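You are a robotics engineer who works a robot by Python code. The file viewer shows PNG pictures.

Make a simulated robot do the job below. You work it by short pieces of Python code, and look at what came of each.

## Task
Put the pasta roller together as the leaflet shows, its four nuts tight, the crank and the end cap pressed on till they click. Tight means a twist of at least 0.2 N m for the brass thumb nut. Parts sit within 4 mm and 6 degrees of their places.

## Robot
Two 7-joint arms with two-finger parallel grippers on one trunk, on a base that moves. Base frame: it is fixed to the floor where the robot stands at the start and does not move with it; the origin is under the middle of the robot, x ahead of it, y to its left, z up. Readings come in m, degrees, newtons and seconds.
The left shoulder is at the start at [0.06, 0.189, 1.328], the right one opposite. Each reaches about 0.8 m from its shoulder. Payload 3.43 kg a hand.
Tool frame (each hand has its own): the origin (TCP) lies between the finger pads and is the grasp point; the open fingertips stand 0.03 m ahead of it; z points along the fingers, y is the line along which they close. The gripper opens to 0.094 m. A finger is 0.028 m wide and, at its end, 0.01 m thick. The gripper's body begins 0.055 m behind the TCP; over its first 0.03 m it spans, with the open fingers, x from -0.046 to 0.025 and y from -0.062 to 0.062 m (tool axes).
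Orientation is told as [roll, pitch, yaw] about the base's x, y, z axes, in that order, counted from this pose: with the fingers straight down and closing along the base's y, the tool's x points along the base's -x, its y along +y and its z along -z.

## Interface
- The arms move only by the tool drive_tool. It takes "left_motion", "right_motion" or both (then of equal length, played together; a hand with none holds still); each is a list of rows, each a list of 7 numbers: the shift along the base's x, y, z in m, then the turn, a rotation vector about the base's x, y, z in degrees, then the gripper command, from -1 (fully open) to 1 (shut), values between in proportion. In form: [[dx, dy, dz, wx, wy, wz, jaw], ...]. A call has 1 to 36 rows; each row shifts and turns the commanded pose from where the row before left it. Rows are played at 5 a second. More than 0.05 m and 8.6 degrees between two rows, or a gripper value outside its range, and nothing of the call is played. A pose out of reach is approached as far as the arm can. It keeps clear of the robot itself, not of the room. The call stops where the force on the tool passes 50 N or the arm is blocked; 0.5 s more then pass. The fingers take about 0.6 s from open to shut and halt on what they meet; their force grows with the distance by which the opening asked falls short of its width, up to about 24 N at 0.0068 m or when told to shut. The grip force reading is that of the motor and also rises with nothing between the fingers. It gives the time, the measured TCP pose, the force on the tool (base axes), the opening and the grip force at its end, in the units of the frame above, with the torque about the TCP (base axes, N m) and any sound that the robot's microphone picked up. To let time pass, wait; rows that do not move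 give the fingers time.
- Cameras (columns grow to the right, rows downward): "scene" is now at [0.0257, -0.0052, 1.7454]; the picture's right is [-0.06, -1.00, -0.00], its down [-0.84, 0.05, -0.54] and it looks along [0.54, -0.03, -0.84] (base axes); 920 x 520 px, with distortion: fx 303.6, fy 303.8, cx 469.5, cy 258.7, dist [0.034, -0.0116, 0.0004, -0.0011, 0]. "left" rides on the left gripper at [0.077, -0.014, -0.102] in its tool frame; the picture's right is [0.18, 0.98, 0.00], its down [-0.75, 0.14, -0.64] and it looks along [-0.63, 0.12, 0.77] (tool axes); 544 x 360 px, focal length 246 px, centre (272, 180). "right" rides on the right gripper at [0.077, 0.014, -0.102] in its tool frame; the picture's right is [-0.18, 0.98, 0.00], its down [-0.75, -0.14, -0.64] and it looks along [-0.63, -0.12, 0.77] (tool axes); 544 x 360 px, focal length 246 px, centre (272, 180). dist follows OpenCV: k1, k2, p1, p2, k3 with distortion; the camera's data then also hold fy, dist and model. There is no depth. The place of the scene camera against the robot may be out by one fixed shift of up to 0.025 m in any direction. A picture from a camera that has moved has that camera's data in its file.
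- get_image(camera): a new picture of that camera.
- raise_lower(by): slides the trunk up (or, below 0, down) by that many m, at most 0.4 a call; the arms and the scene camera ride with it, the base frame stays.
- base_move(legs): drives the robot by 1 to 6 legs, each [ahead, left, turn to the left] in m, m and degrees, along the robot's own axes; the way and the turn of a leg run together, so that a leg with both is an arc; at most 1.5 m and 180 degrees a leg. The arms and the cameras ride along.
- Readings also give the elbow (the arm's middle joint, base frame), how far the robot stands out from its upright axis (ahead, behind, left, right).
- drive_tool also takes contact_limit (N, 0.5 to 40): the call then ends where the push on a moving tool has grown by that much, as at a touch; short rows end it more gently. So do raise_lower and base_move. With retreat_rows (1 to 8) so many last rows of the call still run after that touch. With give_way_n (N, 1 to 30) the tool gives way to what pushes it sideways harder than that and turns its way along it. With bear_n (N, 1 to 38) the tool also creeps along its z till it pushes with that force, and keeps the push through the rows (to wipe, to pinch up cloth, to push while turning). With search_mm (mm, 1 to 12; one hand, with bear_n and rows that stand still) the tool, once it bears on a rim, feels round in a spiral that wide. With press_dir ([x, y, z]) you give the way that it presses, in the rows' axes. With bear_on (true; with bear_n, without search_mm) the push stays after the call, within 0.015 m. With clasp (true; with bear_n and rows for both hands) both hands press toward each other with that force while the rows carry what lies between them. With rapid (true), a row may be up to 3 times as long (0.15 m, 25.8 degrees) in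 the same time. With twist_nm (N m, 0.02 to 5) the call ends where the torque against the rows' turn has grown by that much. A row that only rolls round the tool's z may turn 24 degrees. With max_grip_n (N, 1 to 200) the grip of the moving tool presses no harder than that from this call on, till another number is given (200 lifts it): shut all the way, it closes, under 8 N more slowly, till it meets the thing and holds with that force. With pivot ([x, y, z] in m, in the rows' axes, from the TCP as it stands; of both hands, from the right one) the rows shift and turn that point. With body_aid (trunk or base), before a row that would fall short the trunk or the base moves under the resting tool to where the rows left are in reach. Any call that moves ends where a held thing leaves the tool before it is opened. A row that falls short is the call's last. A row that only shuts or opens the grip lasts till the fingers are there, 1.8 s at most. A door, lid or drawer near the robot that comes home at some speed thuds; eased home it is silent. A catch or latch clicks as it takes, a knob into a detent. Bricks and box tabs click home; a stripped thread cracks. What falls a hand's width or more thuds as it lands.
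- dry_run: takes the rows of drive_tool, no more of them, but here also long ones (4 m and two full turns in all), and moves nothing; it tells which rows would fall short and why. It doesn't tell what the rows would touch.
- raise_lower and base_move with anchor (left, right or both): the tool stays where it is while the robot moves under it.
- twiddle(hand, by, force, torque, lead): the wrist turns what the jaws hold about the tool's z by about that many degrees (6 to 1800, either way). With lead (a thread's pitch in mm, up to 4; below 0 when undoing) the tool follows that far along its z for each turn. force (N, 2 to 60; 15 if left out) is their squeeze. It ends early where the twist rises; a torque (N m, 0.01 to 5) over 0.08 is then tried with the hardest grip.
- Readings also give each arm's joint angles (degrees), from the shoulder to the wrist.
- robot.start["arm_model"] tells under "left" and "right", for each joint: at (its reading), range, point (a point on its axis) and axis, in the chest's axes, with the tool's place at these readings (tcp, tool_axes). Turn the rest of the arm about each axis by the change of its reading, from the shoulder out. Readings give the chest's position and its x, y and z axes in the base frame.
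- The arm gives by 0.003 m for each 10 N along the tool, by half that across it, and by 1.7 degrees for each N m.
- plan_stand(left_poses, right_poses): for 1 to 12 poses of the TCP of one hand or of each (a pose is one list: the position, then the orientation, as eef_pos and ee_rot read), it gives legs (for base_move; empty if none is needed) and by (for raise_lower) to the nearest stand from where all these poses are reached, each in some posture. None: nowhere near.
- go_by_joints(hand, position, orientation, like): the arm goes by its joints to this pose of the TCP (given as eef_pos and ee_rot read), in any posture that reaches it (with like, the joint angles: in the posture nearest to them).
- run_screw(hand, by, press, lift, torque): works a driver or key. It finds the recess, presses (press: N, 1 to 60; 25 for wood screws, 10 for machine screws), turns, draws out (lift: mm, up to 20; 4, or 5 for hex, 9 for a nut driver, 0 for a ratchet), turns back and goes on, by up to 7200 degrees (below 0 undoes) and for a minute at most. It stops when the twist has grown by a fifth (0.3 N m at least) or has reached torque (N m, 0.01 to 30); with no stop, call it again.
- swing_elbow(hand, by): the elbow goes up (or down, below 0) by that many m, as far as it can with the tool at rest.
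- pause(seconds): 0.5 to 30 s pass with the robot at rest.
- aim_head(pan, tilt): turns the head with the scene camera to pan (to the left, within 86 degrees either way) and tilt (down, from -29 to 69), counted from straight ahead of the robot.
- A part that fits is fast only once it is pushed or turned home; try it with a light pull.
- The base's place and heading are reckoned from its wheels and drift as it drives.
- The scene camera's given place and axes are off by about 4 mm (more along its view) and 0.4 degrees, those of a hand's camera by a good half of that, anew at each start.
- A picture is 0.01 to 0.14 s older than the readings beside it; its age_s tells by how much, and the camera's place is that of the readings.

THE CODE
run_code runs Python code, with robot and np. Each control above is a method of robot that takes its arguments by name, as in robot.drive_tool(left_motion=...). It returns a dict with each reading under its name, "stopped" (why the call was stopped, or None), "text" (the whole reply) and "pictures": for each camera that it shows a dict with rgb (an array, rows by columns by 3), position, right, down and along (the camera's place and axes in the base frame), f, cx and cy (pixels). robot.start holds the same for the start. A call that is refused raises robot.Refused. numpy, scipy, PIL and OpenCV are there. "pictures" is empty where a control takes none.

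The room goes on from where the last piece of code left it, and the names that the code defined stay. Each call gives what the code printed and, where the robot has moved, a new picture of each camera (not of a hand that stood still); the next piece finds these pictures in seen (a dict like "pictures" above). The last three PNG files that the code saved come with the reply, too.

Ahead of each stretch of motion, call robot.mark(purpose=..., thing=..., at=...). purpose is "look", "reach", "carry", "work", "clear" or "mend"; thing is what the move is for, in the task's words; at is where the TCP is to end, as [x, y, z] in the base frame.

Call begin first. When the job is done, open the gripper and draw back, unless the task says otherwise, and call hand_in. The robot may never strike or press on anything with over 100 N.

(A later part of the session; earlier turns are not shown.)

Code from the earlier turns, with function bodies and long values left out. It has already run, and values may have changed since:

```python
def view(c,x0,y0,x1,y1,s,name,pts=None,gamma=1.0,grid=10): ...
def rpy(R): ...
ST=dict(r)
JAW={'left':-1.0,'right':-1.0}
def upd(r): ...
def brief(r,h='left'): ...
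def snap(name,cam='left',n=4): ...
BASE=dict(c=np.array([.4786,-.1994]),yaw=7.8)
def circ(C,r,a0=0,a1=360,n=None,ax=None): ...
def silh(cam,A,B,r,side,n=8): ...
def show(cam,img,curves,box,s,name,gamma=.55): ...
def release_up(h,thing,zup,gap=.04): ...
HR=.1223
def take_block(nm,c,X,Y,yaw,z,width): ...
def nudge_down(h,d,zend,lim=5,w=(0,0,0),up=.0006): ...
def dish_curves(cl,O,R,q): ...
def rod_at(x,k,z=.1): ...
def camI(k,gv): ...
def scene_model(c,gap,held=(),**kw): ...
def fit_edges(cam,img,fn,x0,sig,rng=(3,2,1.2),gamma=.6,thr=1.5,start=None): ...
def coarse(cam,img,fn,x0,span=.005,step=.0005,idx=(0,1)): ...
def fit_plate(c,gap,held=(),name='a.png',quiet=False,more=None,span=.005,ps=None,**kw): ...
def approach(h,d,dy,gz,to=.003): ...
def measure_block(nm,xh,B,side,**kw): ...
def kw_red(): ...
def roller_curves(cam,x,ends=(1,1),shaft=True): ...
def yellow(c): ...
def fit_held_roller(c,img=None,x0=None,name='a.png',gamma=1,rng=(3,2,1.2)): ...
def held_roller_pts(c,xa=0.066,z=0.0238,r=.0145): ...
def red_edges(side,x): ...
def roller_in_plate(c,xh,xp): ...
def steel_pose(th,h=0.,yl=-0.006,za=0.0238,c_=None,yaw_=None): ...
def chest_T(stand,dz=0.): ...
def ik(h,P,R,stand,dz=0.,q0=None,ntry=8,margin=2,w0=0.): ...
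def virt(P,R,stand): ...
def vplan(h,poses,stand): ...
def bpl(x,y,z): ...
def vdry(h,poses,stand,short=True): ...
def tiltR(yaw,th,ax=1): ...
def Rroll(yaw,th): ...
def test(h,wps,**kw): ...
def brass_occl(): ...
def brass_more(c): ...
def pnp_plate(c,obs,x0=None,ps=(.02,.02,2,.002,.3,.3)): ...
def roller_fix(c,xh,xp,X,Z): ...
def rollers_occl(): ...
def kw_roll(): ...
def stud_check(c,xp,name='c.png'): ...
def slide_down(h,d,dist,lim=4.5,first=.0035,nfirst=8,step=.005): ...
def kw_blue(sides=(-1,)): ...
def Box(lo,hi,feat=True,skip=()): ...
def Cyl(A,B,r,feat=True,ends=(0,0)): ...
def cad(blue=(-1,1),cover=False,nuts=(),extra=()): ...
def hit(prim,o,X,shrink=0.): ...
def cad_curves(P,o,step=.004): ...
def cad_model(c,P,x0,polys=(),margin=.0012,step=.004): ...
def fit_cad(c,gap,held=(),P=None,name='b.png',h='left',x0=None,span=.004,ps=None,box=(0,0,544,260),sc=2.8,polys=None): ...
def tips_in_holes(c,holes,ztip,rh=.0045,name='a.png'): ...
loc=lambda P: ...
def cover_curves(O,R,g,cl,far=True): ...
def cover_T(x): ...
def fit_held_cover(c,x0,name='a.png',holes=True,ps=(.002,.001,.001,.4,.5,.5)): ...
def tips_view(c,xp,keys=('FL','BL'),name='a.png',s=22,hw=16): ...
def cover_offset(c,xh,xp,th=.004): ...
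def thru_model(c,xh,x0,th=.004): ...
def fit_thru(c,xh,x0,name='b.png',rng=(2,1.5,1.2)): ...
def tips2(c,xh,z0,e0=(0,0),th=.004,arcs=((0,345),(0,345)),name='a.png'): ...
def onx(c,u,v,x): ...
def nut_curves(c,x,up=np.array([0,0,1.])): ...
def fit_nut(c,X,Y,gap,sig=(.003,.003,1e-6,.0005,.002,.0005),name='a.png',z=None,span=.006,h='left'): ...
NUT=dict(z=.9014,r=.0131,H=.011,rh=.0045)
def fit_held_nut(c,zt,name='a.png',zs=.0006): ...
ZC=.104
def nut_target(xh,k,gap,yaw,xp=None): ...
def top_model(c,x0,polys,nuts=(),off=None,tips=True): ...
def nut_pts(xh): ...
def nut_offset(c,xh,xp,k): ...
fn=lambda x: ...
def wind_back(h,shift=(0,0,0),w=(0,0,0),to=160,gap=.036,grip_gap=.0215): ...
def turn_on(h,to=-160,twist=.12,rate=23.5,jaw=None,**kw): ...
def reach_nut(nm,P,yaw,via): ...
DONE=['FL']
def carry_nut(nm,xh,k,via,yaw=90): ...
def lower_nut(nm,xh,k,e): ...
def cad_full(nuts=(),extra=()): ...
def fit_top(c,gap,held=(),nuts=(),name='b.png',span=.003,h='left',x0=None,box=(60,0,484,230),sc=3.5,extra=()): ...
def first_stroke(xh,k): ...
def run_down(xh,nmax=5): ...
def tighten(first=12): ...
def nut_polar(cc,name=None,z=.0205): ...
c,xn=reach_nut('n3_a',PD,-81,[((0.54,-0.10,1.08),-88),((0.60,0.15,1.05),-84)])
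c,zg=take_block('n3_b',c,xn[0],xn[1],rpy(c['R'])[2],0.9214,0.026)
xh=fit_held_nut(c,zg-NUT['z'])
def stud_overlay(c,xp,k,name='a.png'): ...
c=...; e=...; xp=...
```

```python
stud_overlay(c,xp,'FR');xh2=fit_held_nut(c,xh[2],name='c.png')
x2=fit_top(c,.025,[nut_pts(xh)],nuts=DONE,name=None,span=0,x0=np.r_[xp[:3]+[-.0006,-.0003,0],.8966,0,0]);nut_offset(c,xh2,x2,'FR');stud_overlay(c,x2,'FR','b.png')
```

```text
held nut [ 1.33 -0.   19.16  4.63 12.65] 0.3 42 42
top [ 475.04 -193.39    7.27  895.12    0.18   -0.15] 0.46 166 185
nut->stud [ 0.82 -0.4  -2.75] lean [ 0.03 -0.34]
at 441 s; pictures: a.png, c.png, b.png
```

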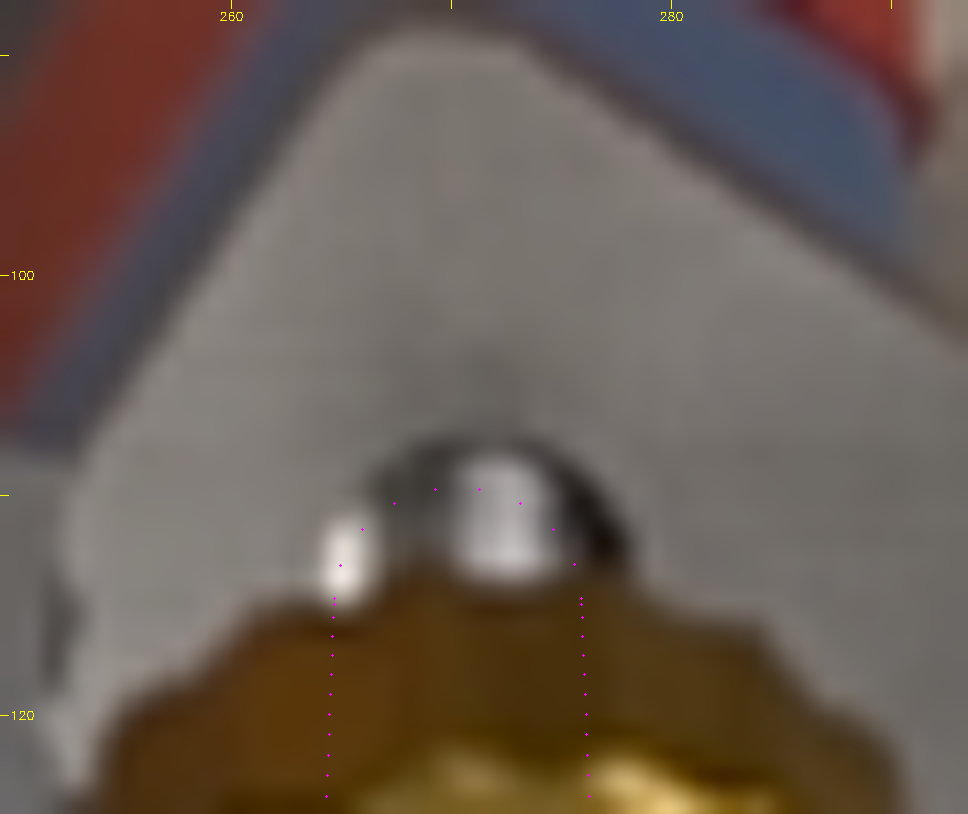

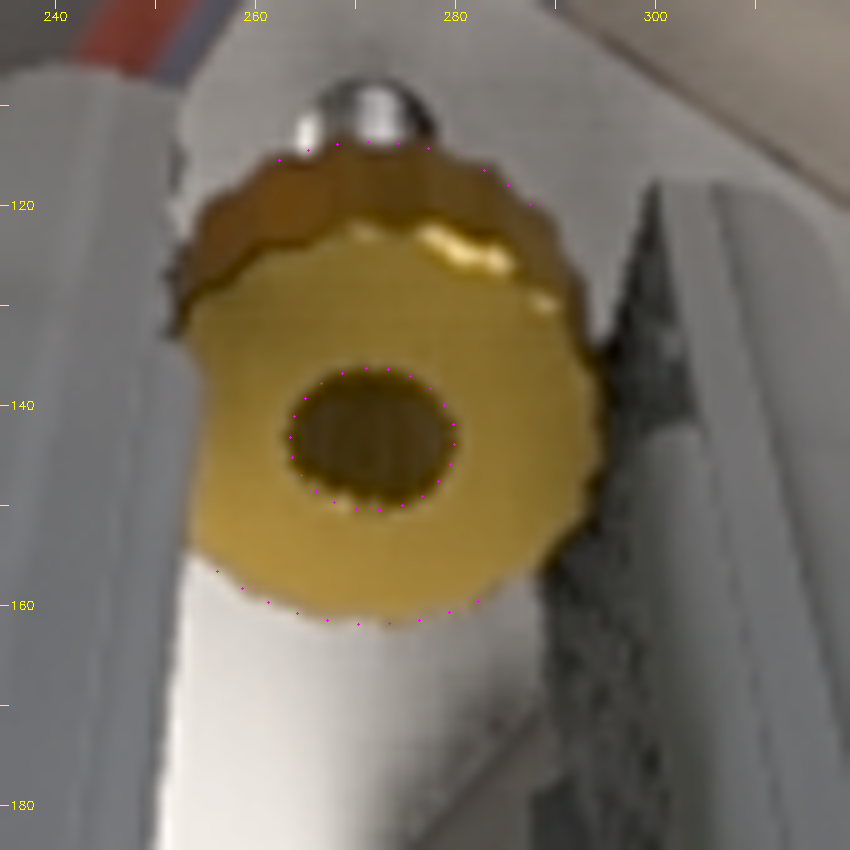

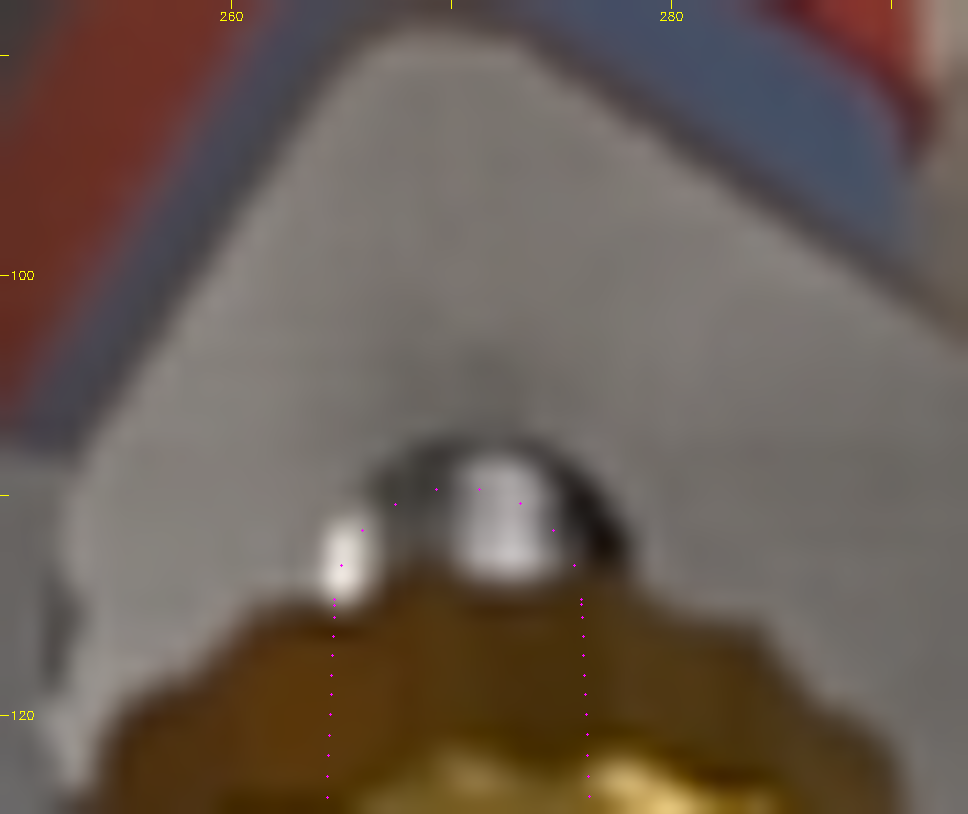

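```python
r=nudge_down('left',(.0003,-.0007),1.055-.0185,lim=3.5,up=.0003)
c=snap('n3_d2');xp=fit_top(c,.025,[nut_pts(xh)],nuts=DONE);e=nut_offset(c,xh,xp,'FR')
if e[2]>.0105:
    r=first_stroke(xh,'FR');c=snap('n3_e');xh2=fit_held_nut(c,xh[2]);xp=fit_top(c,.025,[nut_pts(xh)],nuts=DONE);e=nut_offset(c,xh2,xp,'FR')
```

```text
stop: stopped in row 5 (left hand): the force on the tool changed by as much as was asked; the commanded pose now lies on the row's line, as far along as the tool got | t 442.7 | pos [0.4446, -0.2826, 1.0547] rot [0.2, 0.1, 30.3] F [-0.7, -0.5, 0.4] T [-0.01, -0.02, -0.01] gap 0.025 gf 23.7 q [1.9, 56.6, 17.5, 60.5, 0.2, 45.6, 99.4]
   > left joints allow a turn about the tool's z of: [270.0, -70.0]
   > stopped in row 5 (left hand): the force on the tool changed by as much as was asked; the commanded pose now lies on the row's line, as far along as the tool got
top [ 474.88 -193.8     7.27  896.16    0.09   -0.28] 0.54 177 186
nut->stud [ 0.63 -0.1  -1.47] lean [ 0.05 -0.39]
at 443 s; pictures: scene, b.png
```

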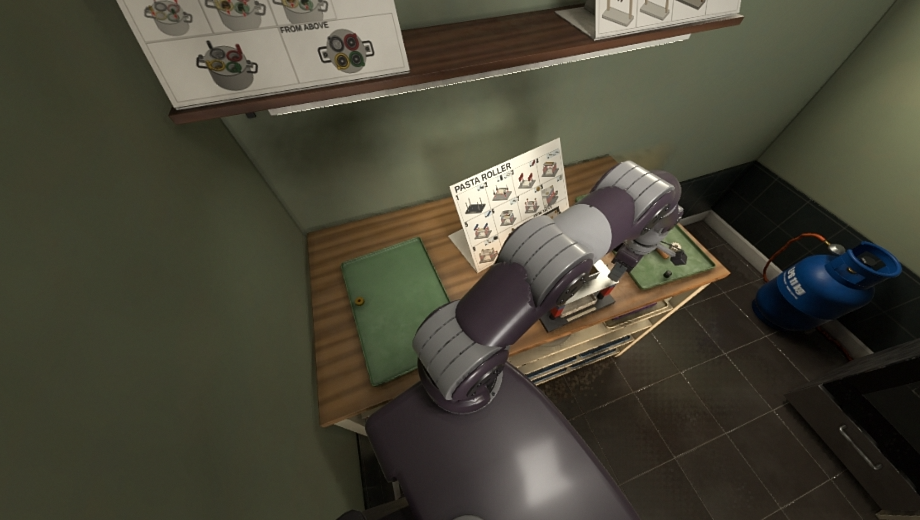

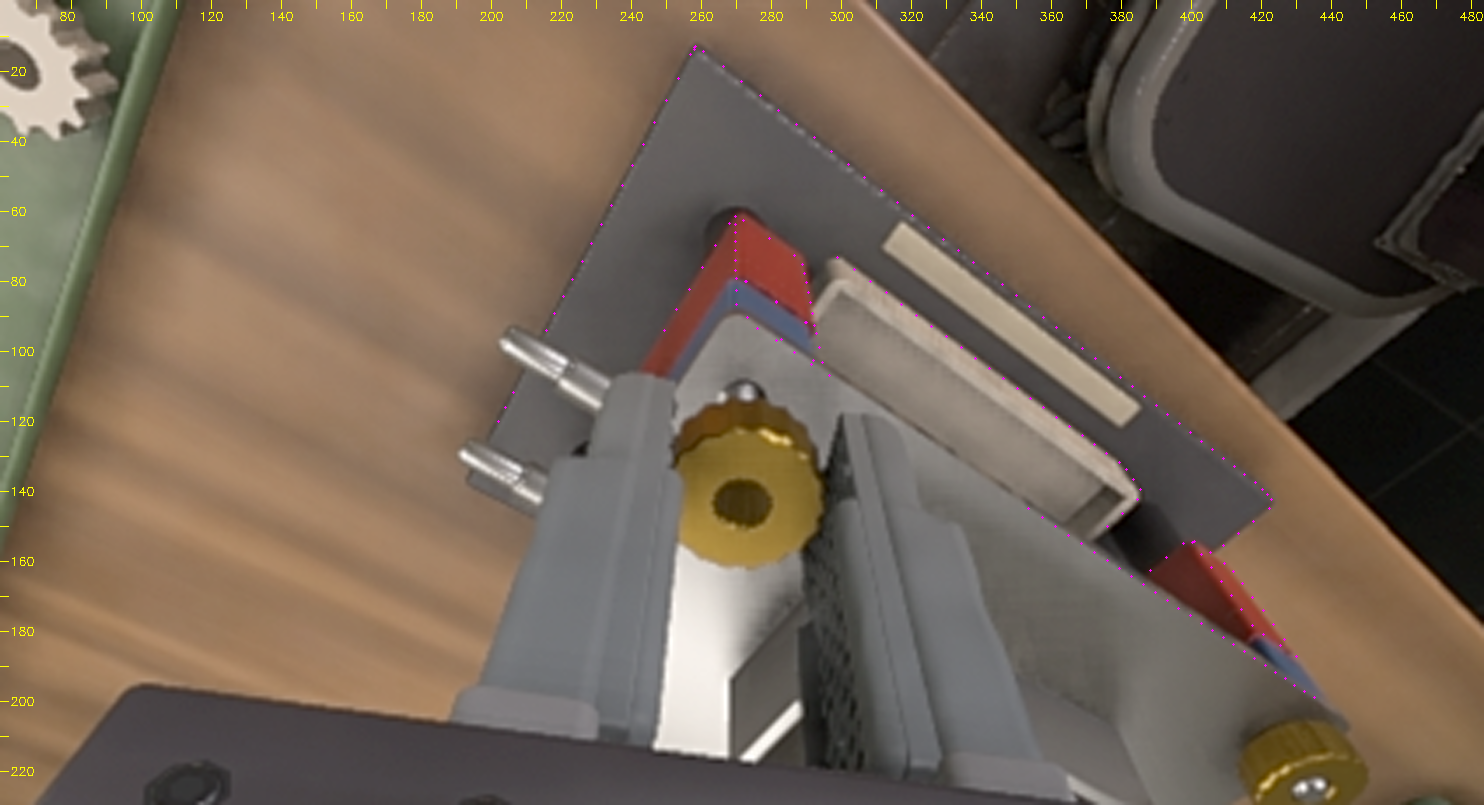

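```python
r=upd(robot.drive_tool(left_motion=[[0,0,0,0,0,0,1]]*2,bear_n=4,search_mm=2));brief(r)
c=snap('n3_d3');xh2=fit_held_nut(c,xh[2]);xp=fit_top(c,.025,[nut_pts(xh)],nuts=DONE);e=nut_offset(c,xh2,xp,'FR')
```

```text
stop: stopped in row 2 (left hand): it sank and bears again, or is held from two sides; the commanded pose is now the measured one | t 446.8 | pos [0.4445, -0.2837, 1.0417] rot [-0.4, 0.0, 30.4] F [-0.6, 1.4, 0.9] T [0.0, -0.02, 0.01] gap 0.025 gf 23.7 q [1.8, 57.9, 18.0, 59.8, -0.1, 43.7, 99.8]
   > left joints allow a turn about the tool's z of: [270.0, -70.0]
   > the left tool went since the first touch: [0.0002, -0.0011, -0.013]
   > stopped in row 2 (left hand): it sank and bears again, or is held from two sides; the commanded pose is now the measured one
held nut [ 1.54 -0.04 19.08  4.53 12.73] 0.29 42 42
top [ 476.07 -193.61    7.16  895.69    0.25   -0.18] 0.47 159 176
nut->stud [0.78 0.79 9.79] lean [-0.35  0.3 ]
at 447 s; pictures: scene, left, a.png, b.png
```

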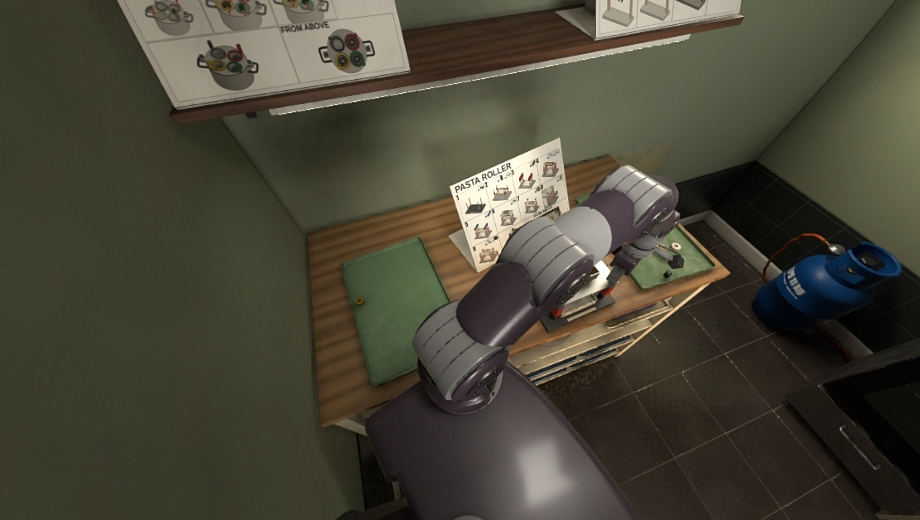

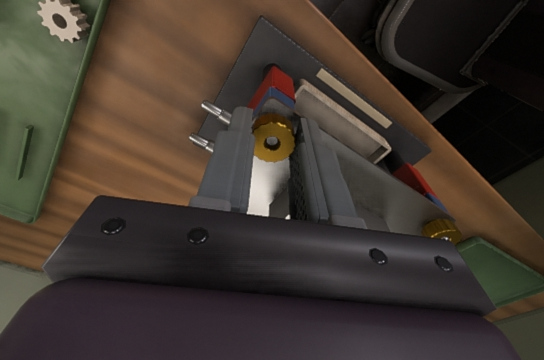

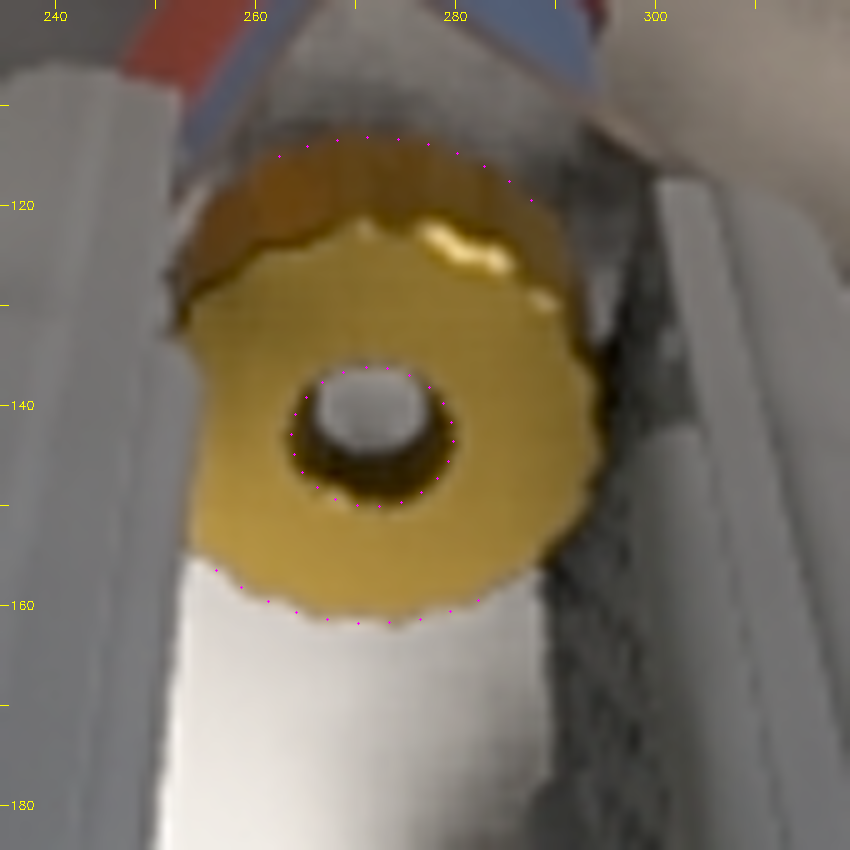

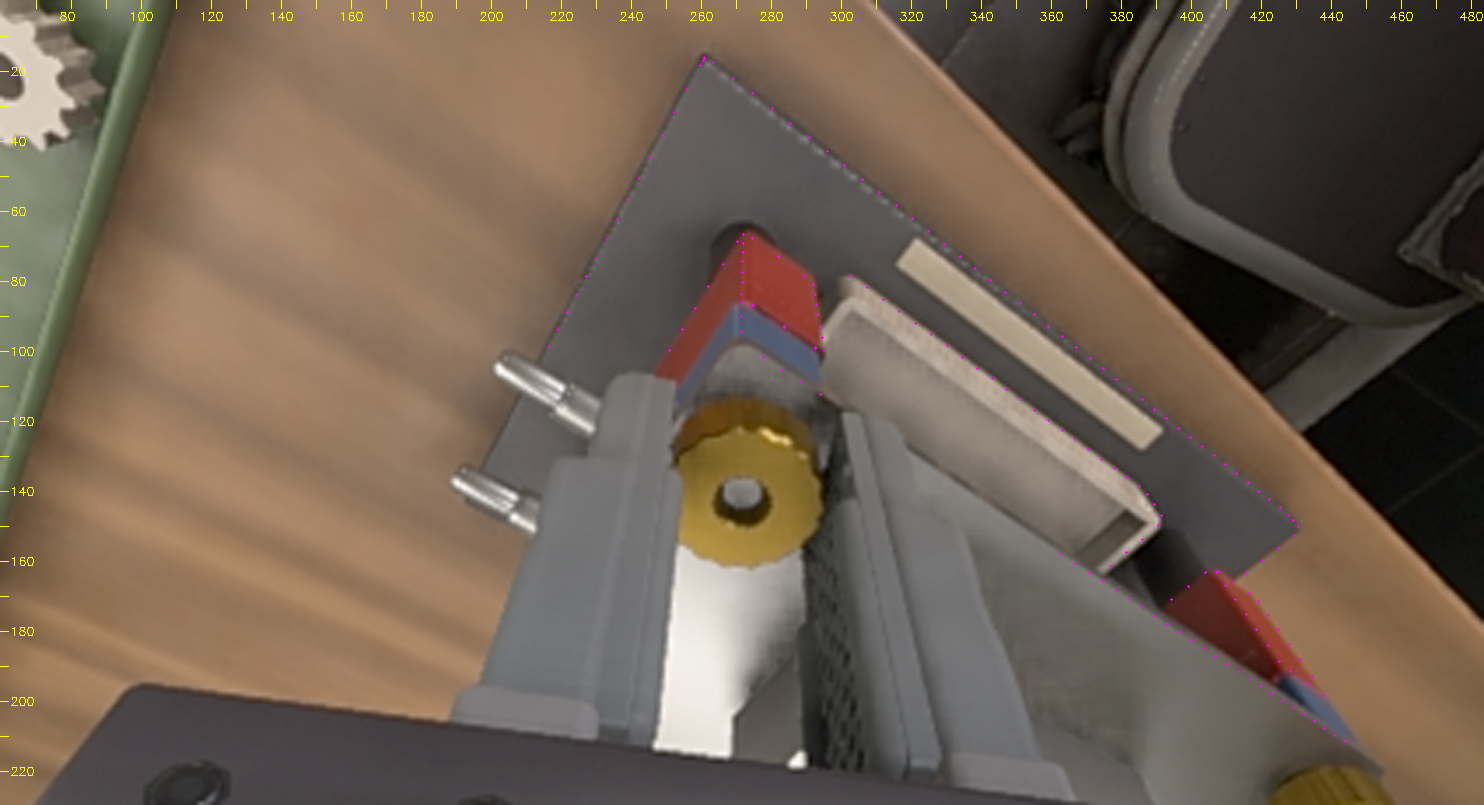

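```python
xh=np.array([.0009,0,.0202,.0045,.013])
r=first_stroke(xh,'FR');c=snap('n3_e');xh2=fit_held_nut(c,xh[2],name=None)
def tighten(first=14):
    if ST['left_joint angles'][6]<-152: wind_back('left',to=-110)
    r=upd(robot.drive_tool(left_motion=[[0,0,0,0,0,0,1]]+[[0,0,0,0,0,-3.5,1]]*8,twist_nm=0.3));JAW['left']=1;brief(r);return r
if not r['stopped'] and run_down(xh2*[.7,1,1,1,1]):
    j0=ST['left_joint angles'][6];t0=ST['left_wrist_torque'][2];r=tighten();print('from',t0,'turned',j0-ST['left_joint angles'][6])
c=snap('n3_f');view(c,225,50,335,180,8,'a.png',gamma=.7)
```

```text
stop: None | t 449.7 | pos [0.4449, -0.2849, 1.0412] rot [-0.7, 0.2, 130.2] F [4.8, 1.4, 2.3] T [-0.06, -0.05, 0.03] gap 0.025 gf 24.2 q [1.5, 58.2, 18.4, 58.8, -1.0, 44.5, -159.4]
   > left joints allow a turn about the tool's z of: [10.0, -330.0]
held nut [ 1.03  0.41 20.32  4.4  12.85] 0.37 42 42
stop: None | t 453.7 | pos [0.4458, -0.2839, 1.0388] rot [-0.7, 0.3, 89.7] F [2.8, -1.5, 1.7] T [-0.03, -0.08, -0.01] gap 0.025 gf 11.0 q [1.6, 57.6, 19.4, 58.8, -0.7, 43.5, 159.8]
   > left joints allow a turn about the tool's z of: [330.0, -10.0]
stop: None | t 457.0 | pos [0.445, -0.284, 1.0392] rot [-0.5, 0.1, 129.9] F [3.1, 0.4, -0.4] T [-0.06, 0.03, 0.05] gap 0.0237 gf 8.3 q [1.6, 58.1, 19.3, 57.8, -0.8, 44.7, -160.0]
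   > left joints allow a turn about the tool's z of: [10.0, -330.0]
stop: None | t 460.9 | pos [0.4445, -0.2841, 1.0388] rot [-0.4, -0.1, 90.4] F [0.0, 1.1, 0.3] T [0.0, -0.02, -0.04] gap 0.0242 gf 9.2 q [1.7, 58.1, 19.7, 57.5, -0.5, 44.6, 160.1]
   > left joints allow a turn about the tool's z of: [330.0, -10.0]
stop: None | t 464.2 | pos [0.4449, -0.2846, 1.0377] rot [-0.7, 0.4, 129.9] F [2.6, -1.6, 0.7] T [-0.08, -0.01, 0.04] gap 0.0237 gf 8.0 q [1.6, 57.9, 20.1, 57.4, -1.0, 44.5, -159.7]
   > left joints allow a turn about the tool's z of: [10.0, -330.0]
stop: None | t 468.4 | pos [0.4444, -0.2842, 1.0377] rot [-0.2, 0.0, 89.6] F [0.6, 1.8, -0.6] T [-0.01, 0.03, -0.03] gap 0.0244 gf 9.3 q [1.8, 58.0, 20.1, 57.2, -0.4, 44.5, 159.4]
   > left joints allow a turn about the tool's z of: [330.0, -10.0]
stop: None | t 471.7 | pos [0.4444, -0.2852, 1.0379] rot [-0.5, 0.0, 130.6] F [-0.5, 2.1, -0.7] T [0.02, 0.04, 0.05] gap 0.0237 gf 8.3 q [1.7, 58.3, 20.1, 56.6, -0.6, 45.2, -159.6]
   > left joints allow a turn about the tool's z of: [10.0, -330.0]
stop: None | t 475.9 | pos [0.444, -0.2853, 1.0382] rot [-0.6, 0.4, 90.3] F [-0.9, -2.3, 2.3] T [-0.06, 0.06, 0.0] gap 0.0238 gf 9.0 q [1.7, 57.6, 20.7, 57.3, -0.5, 43.8, 160.1]
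   > left joints allow a turn about the tool's z of: [330.0, -10.0]
stop: stopped in row 14 (left hand): the torque grew by the amount asked; the commanded pose is now the measured one | t 479.1 | pos [0.4445, -0.2849, 1.0374] rot [-0.5, 0.0, 169.0] F [0.8, 1.4, 0.2] T [-0.04, 0.06, 0.01] gap 0.0237 gf 8.2 q [1.8, 58.5, 20.1, 56.2, -0.4, 45.5, -121.2]
   > left joints allow a turn about the tool's z of: [50.0, -290.0]
   > stopped in row 14 (left hand): the torque grew by the amount asked; the commanded pose is now the measured one
twist rose after 1240
stop: stopped in row 5 (left hand): the torque grew by the amount asked; the commanded pose is now the measured one | t 480.9 | pos [0.4445, -0.285, 1.0374] rot [-0.6, 0.0, 159.9] F [0.6, 2.6, 0.6] T [-0.04, 0.06, -0.05] gap 0.0233 gf 23.5 q [1.8, 58.5, 20.1, 56.2, -0.5, 45.5, -130.5]
   > left joints allow a turn about the tool's z of: [40.0, -300.0]
   > stopped in row 5 (left hand): the torque grew by the amount asked; the commanded pose is now the measured one
from 0.01 turned 9.299999999999997
at 481 s; pictures: scene, left, a.png
```

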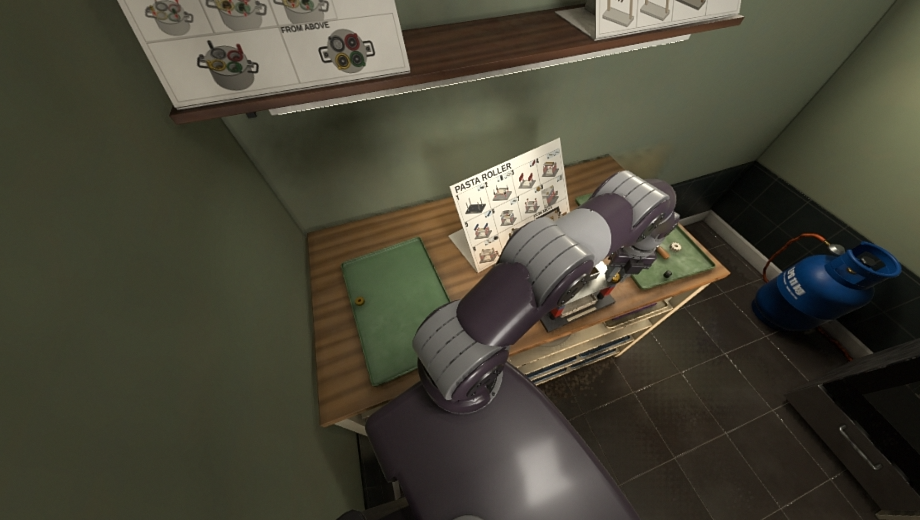

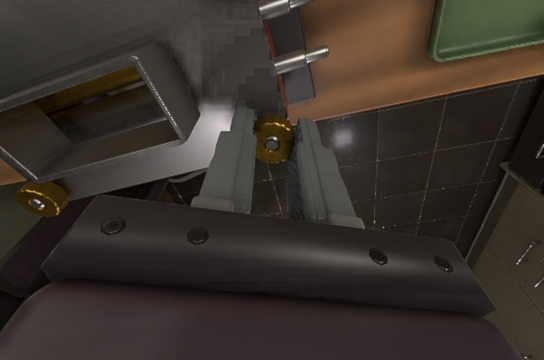

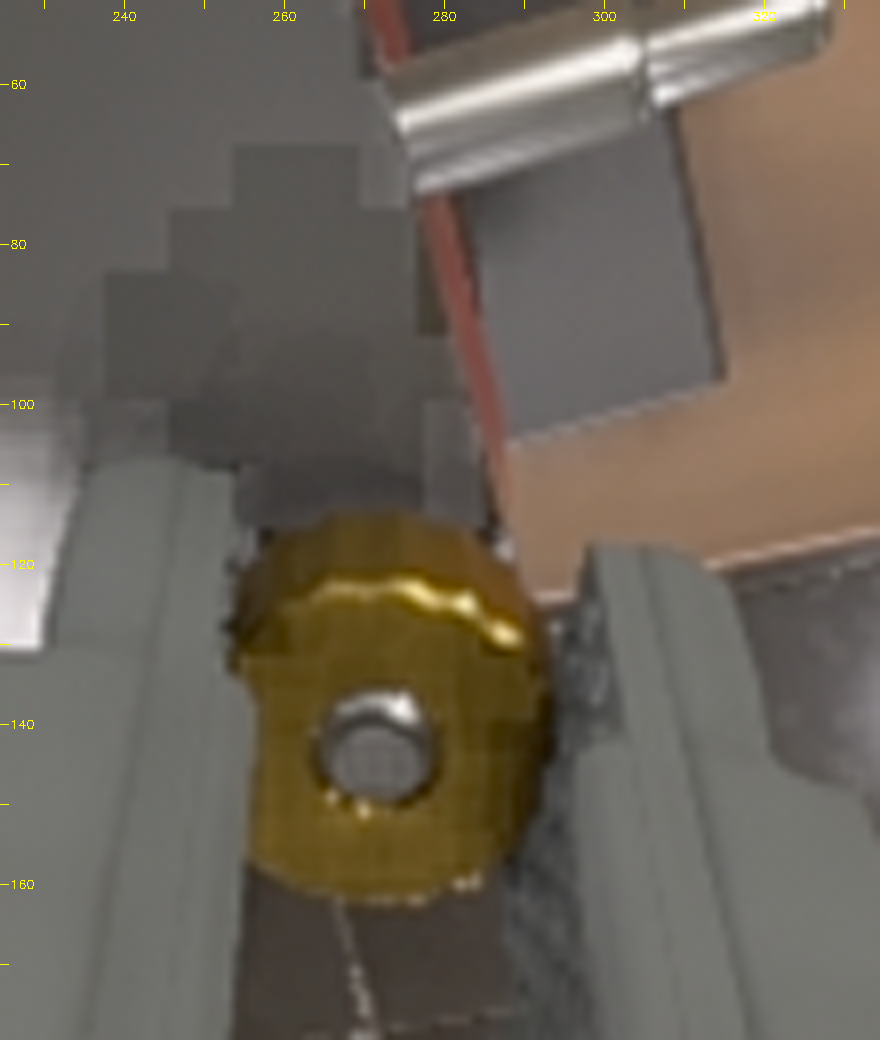

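```python
DONE.append('FR')
release_up('left','thumb nut',1.074,gap=.042)
c=snap('n3_g');fit_top(c,.042,nuts=DONE,name='b.png')
PB=np.array([.6359,.431,NUT['z']])
c,xn=reach_nut('n4_a',PB,-81,[((0.49,-0.06,1.08),-165),((0.57,0.20,1.05),-122)])
```

```text
stop: None | t 482.6 | pos [0.4463, -0.2842, 1.075] rot [-0.6, 0.1, 160.3] F [-0.6, -0.9, -0.2] T [0.01, 0.0, 0.02] gap 0.0426 gf 0.1 q [1.8, 53.7, 19.6, 58.7, -0.5, 48.5, -130.0]
   > left joints allow a turn about the tool's z of: [40.0, -300.0]
top [ 475.47 -193.54    7.2   897.39   -0.11   -0.02] 0.3 103 103
stop: None | t 487.5 | pos [0.6363, 0.429, 0.9474] rot [0.0, 0.2, -81.3] F [0.7, 0.7, 0.2] T [0.02, -0.02, -0.04] gap 0.0432 gf 0.0 q [103.1, 56.4, 32.4, 66.3, -0.1, 24.8, -113.1]
   > left joints allow a turn about the tool's z of: [60.0, -280.0]
[0.6357 0.4302 0.9485] [  0.0619   0.0496 -81.182 ]
nut [636.13 432.04 901.4   12.79  11.42   4.46] 0.21 61 62
at 488 s; pictures: scene, left, b.png, a.png
```

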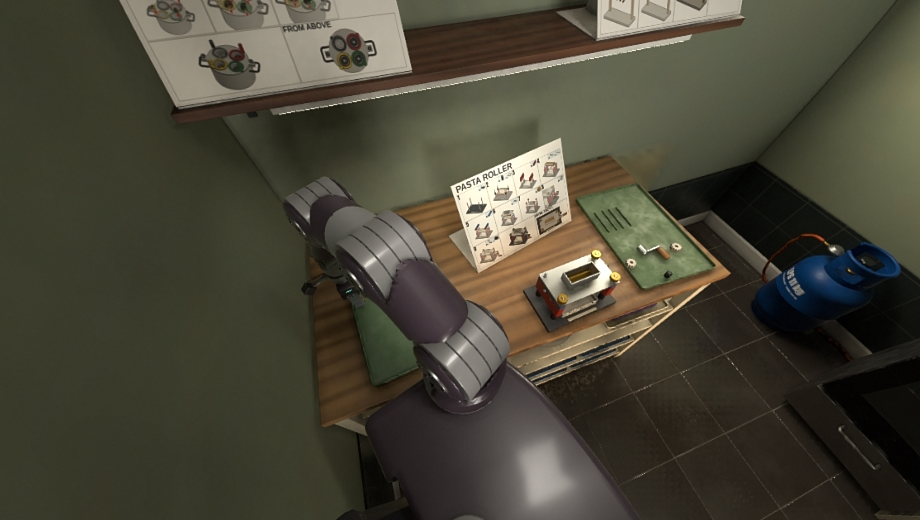

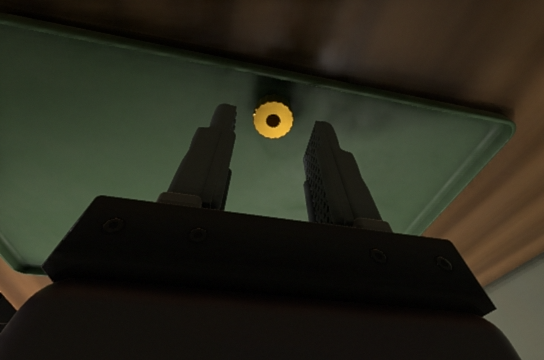

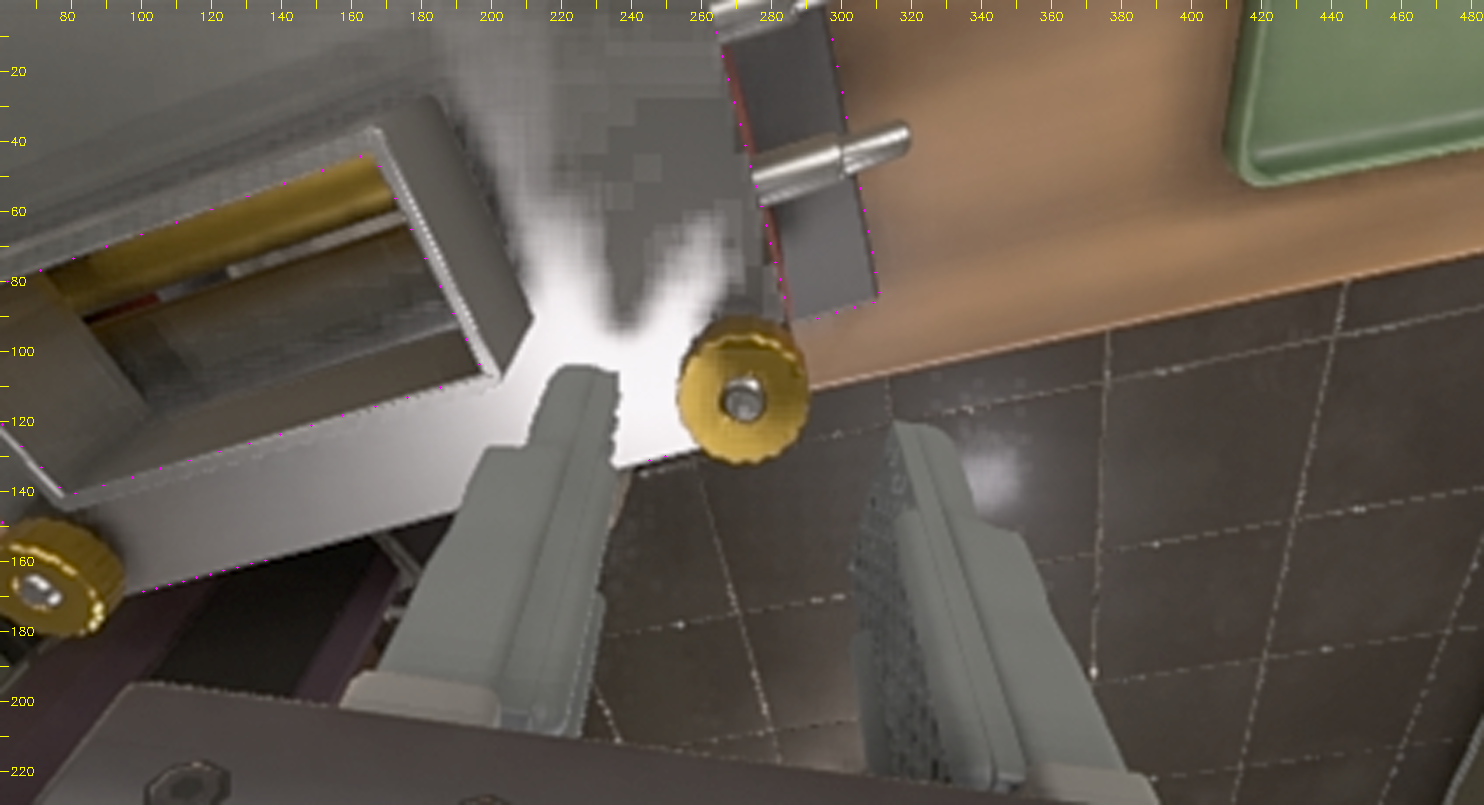

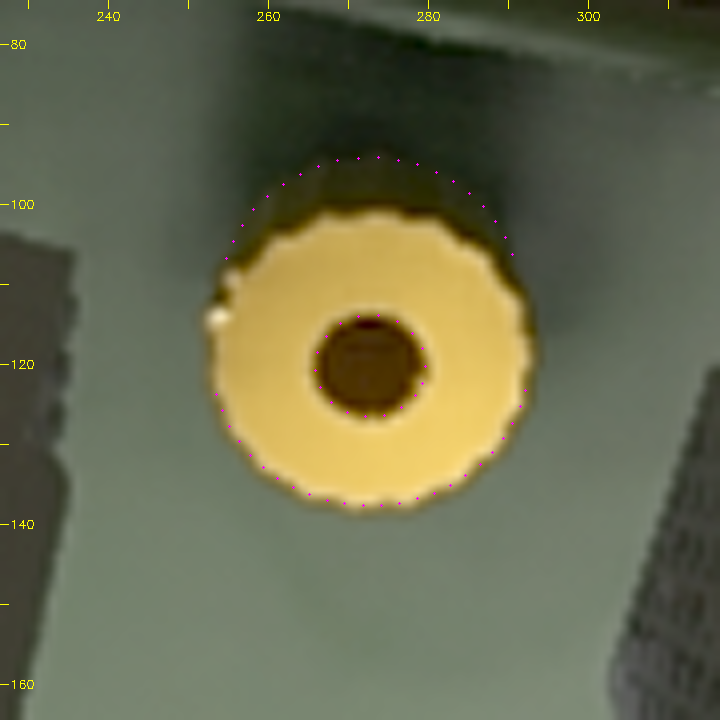

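```python
c,zg=take_block('n4_b',c,xn[0],xn[1],rpy(c['R'])[2],0.9214,0.026)
xh=fit_held_nut(c,zg-NUT['z'],name='c.png')
assert abs(xh[0])<.003 and .0235<ST['left_finger_gap']<.027
BASE['c']=np.array([.4748,-.1932])
c,xp,e=carry_nut('n4_c',xh,'BL',[((0.57,0.27,1.03),-38),((0.52,0.06,1.08),25)],yaw=60);stud_overlay(c,xp,'BL')
```

```text
stop: None | t 489.2 | pos [0.6364, 0.4325, 0.9219] rot [0.0, 0.3, -81.3] F [-0.8, 0.8, -0.2] T [0.0, 0.0, -0.03] gap 0.0249 gf 24.1 q [103.2, 61.7, 31.6, 62.4, -0.5, 24.2, -112.9]
   > left joints allow a turn about the tool's z of: [60.0, -280.0]
[0.6358 0.4325 0.9222] [  0.0342   0.1004 -81.0895]
held nut [-0.94  0.04 20.63  4.56 12.88] 0.28 42 42
stop: None | t 494.9 | pos [0.5077, -0.1058, 1.0625] rot [0.0, 0.0, 59.7] F [1.3, -0.3, 0.0] T [0.02, -0.02, -0.03] gap 0.0249 gf 24.6 q [20.1, 30.8, 35.2, 88.4, 0.3, 25.5, 110.5]
   > left joints allow a turn about the tool's z of: [280.0, -60.0]
[ 0.5078 -0.1054  1.0624] [ 0.0473  0.0323 59.7581]
top [ 473.99 -194.4     6.91  896.4    -0.25   -0.19] 0.17 41 41
nut->stud [-3.12  0.1  -7.33] lean [0.06 0.  ]
at 495 s; pictures: scene, left, c.png, b.png, a.png
```

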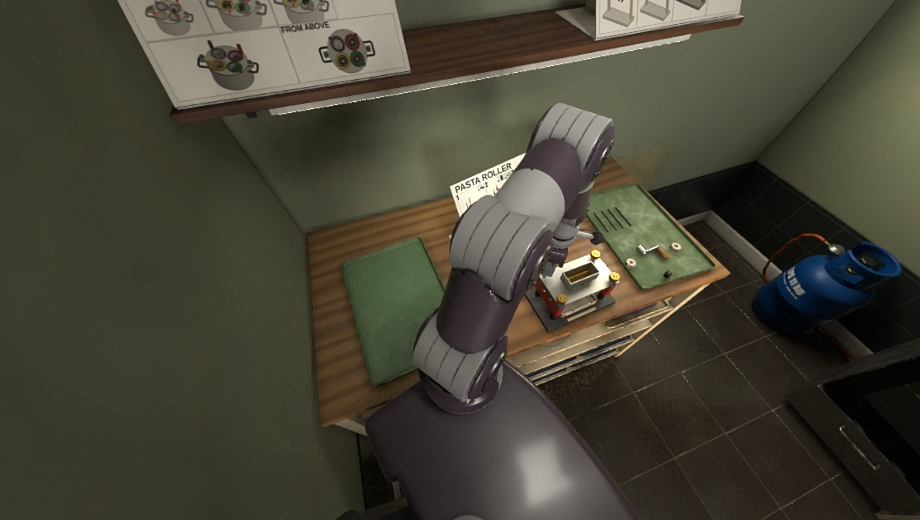

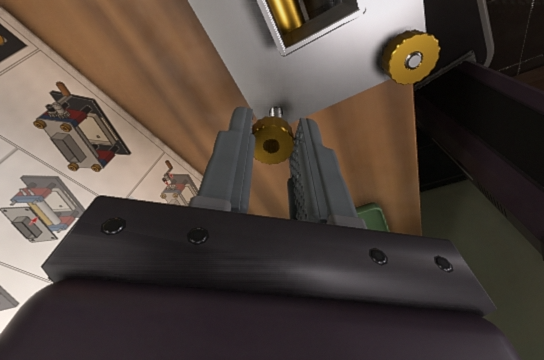

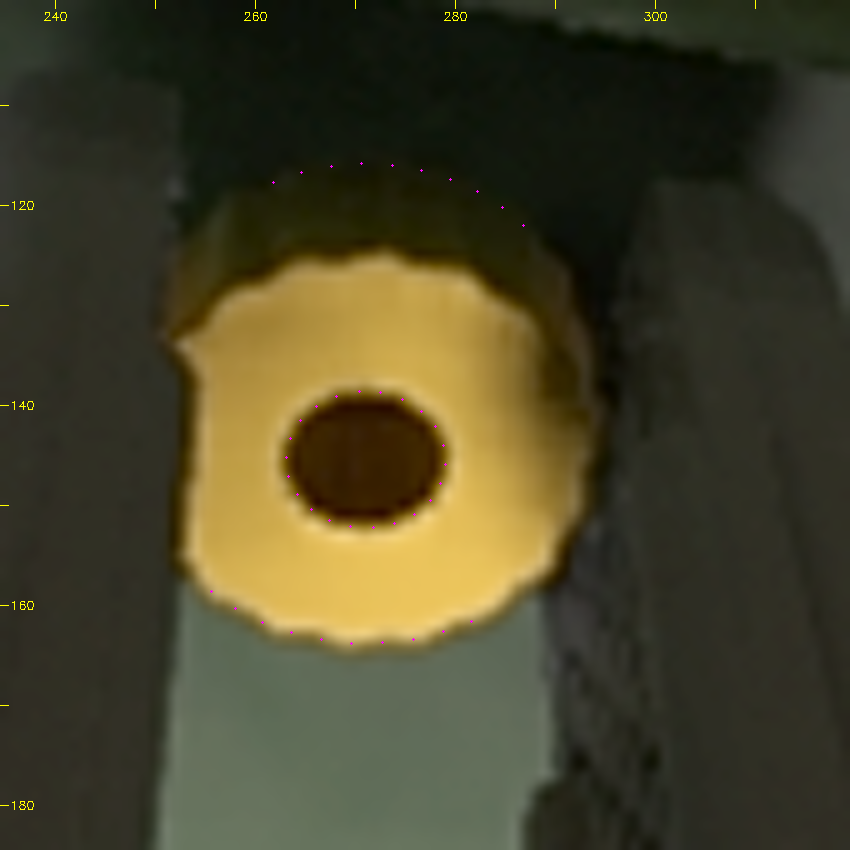

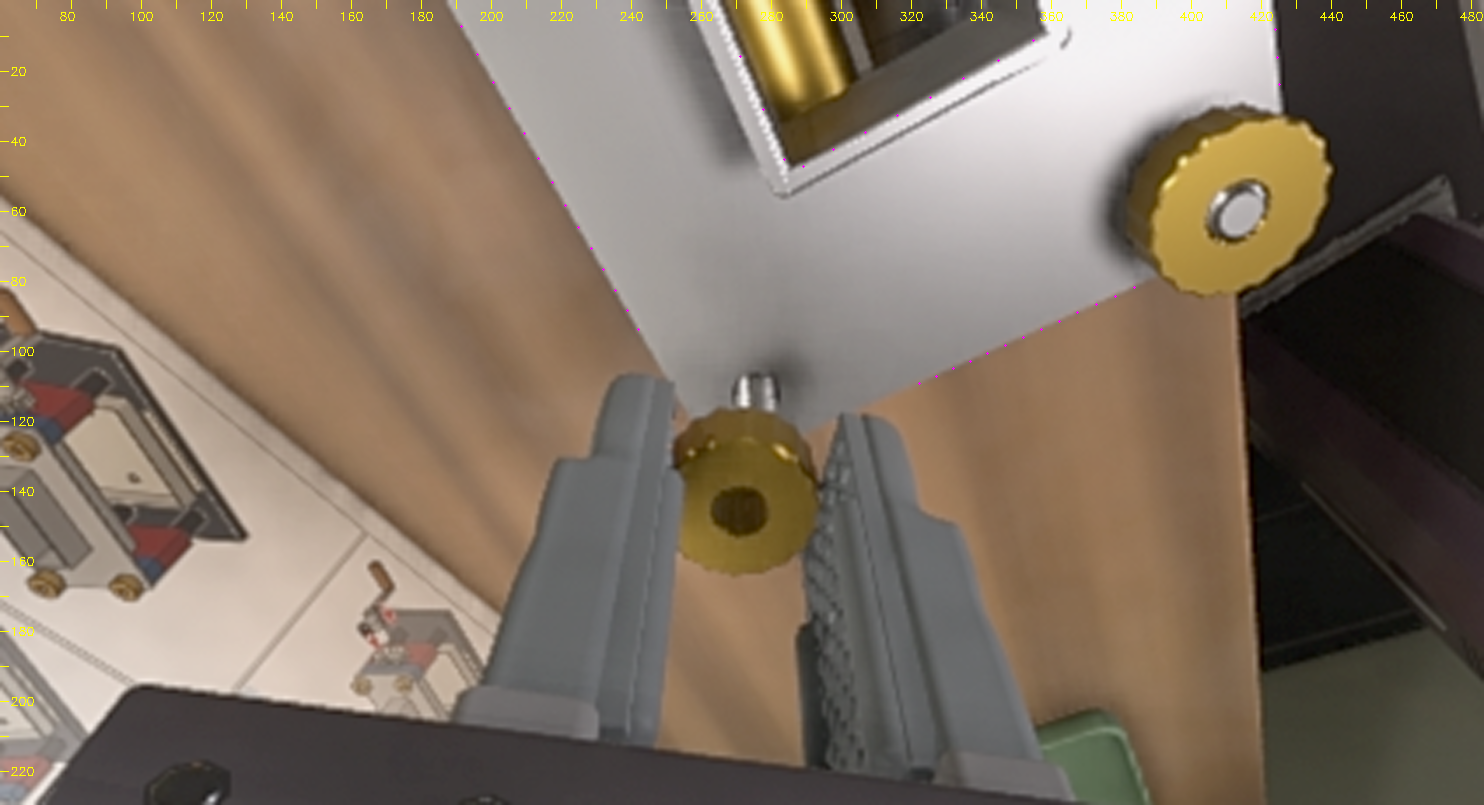

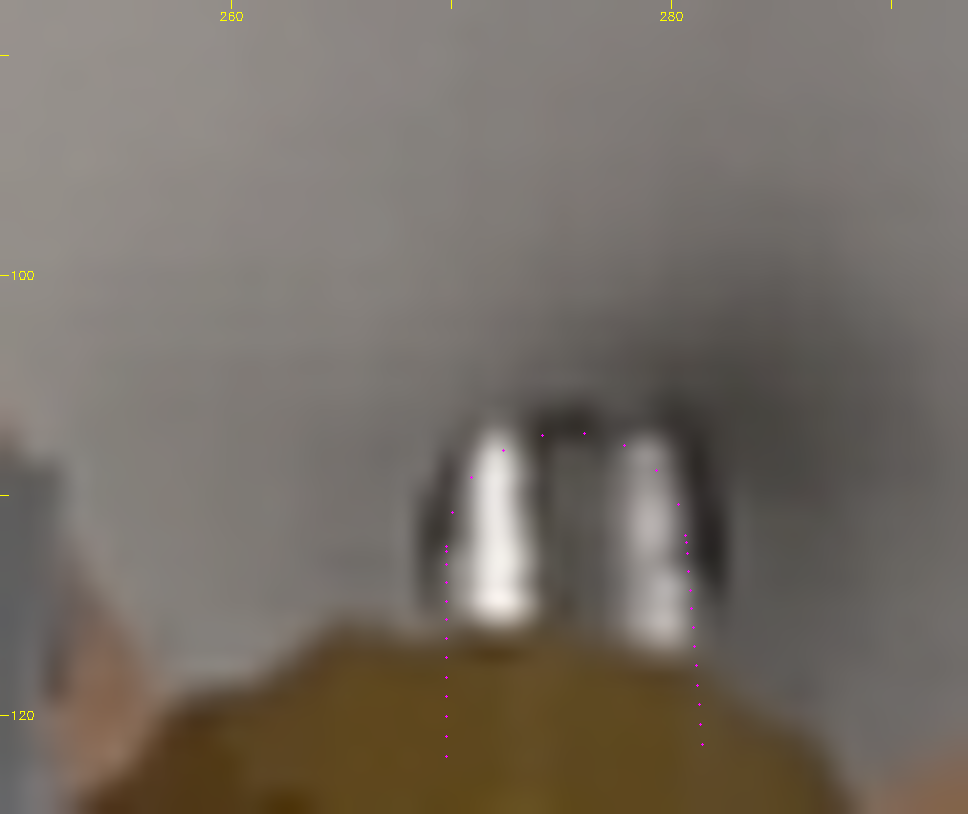

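```python
approach('left',e[:2],0,-e[2],to=.003)
c=snap('n4_c2');xp=fit_top(c,.025,[nut_pts(xh)],nuts=DONE,name=None);e=nut_offset(c,xh,xp,'BL');stud_overlay(c,xp,'BL')
if np.hypot(*e[:2])<.0015:
    c,xp,e=lower_nut('n4_d',xh,'BL',e)
```

```text
top [ 474.53 -194.36    6.91  897.04   -0.19   -0.18] 0.19 39 39
nut->stud [ 0.26 -0.85 -1.73] lean [-0.   -0.15]
stop: stopped in row 8 (left hand): the force on the tool changed by as much as was asked; the commanded pose now lies on the row's line, as far along as the tool got | t 497.8 | pos [0.5051, -0.1058, 1.0431] rot [0.1, -0.1, 59.7] F [-0.7, 1.3, -1.1] T [0.04, 0.03, 0.04] gap 0.0249 gf 24.3 q [19.8, 33.4, 36.2, 87.2, 0.3, 23.2, 110.8]
   > left joints allow a turn about the tool's z of: [280.0, -60.0]
   > stopped in row 8 (left hand): the force on the tool changed by as much as was asked; the commanded pose now lies on the row's line, as far along as the tool got
top [ 473.65 -193.93    6.88  897.05   -0.22   -0.21] 0.17 40 40
nut->stud [-0.02 -0.32 12.71] lean [ 0.03 -0.12]
at 498 s; pictures: scene, left, a.png, b.png
```

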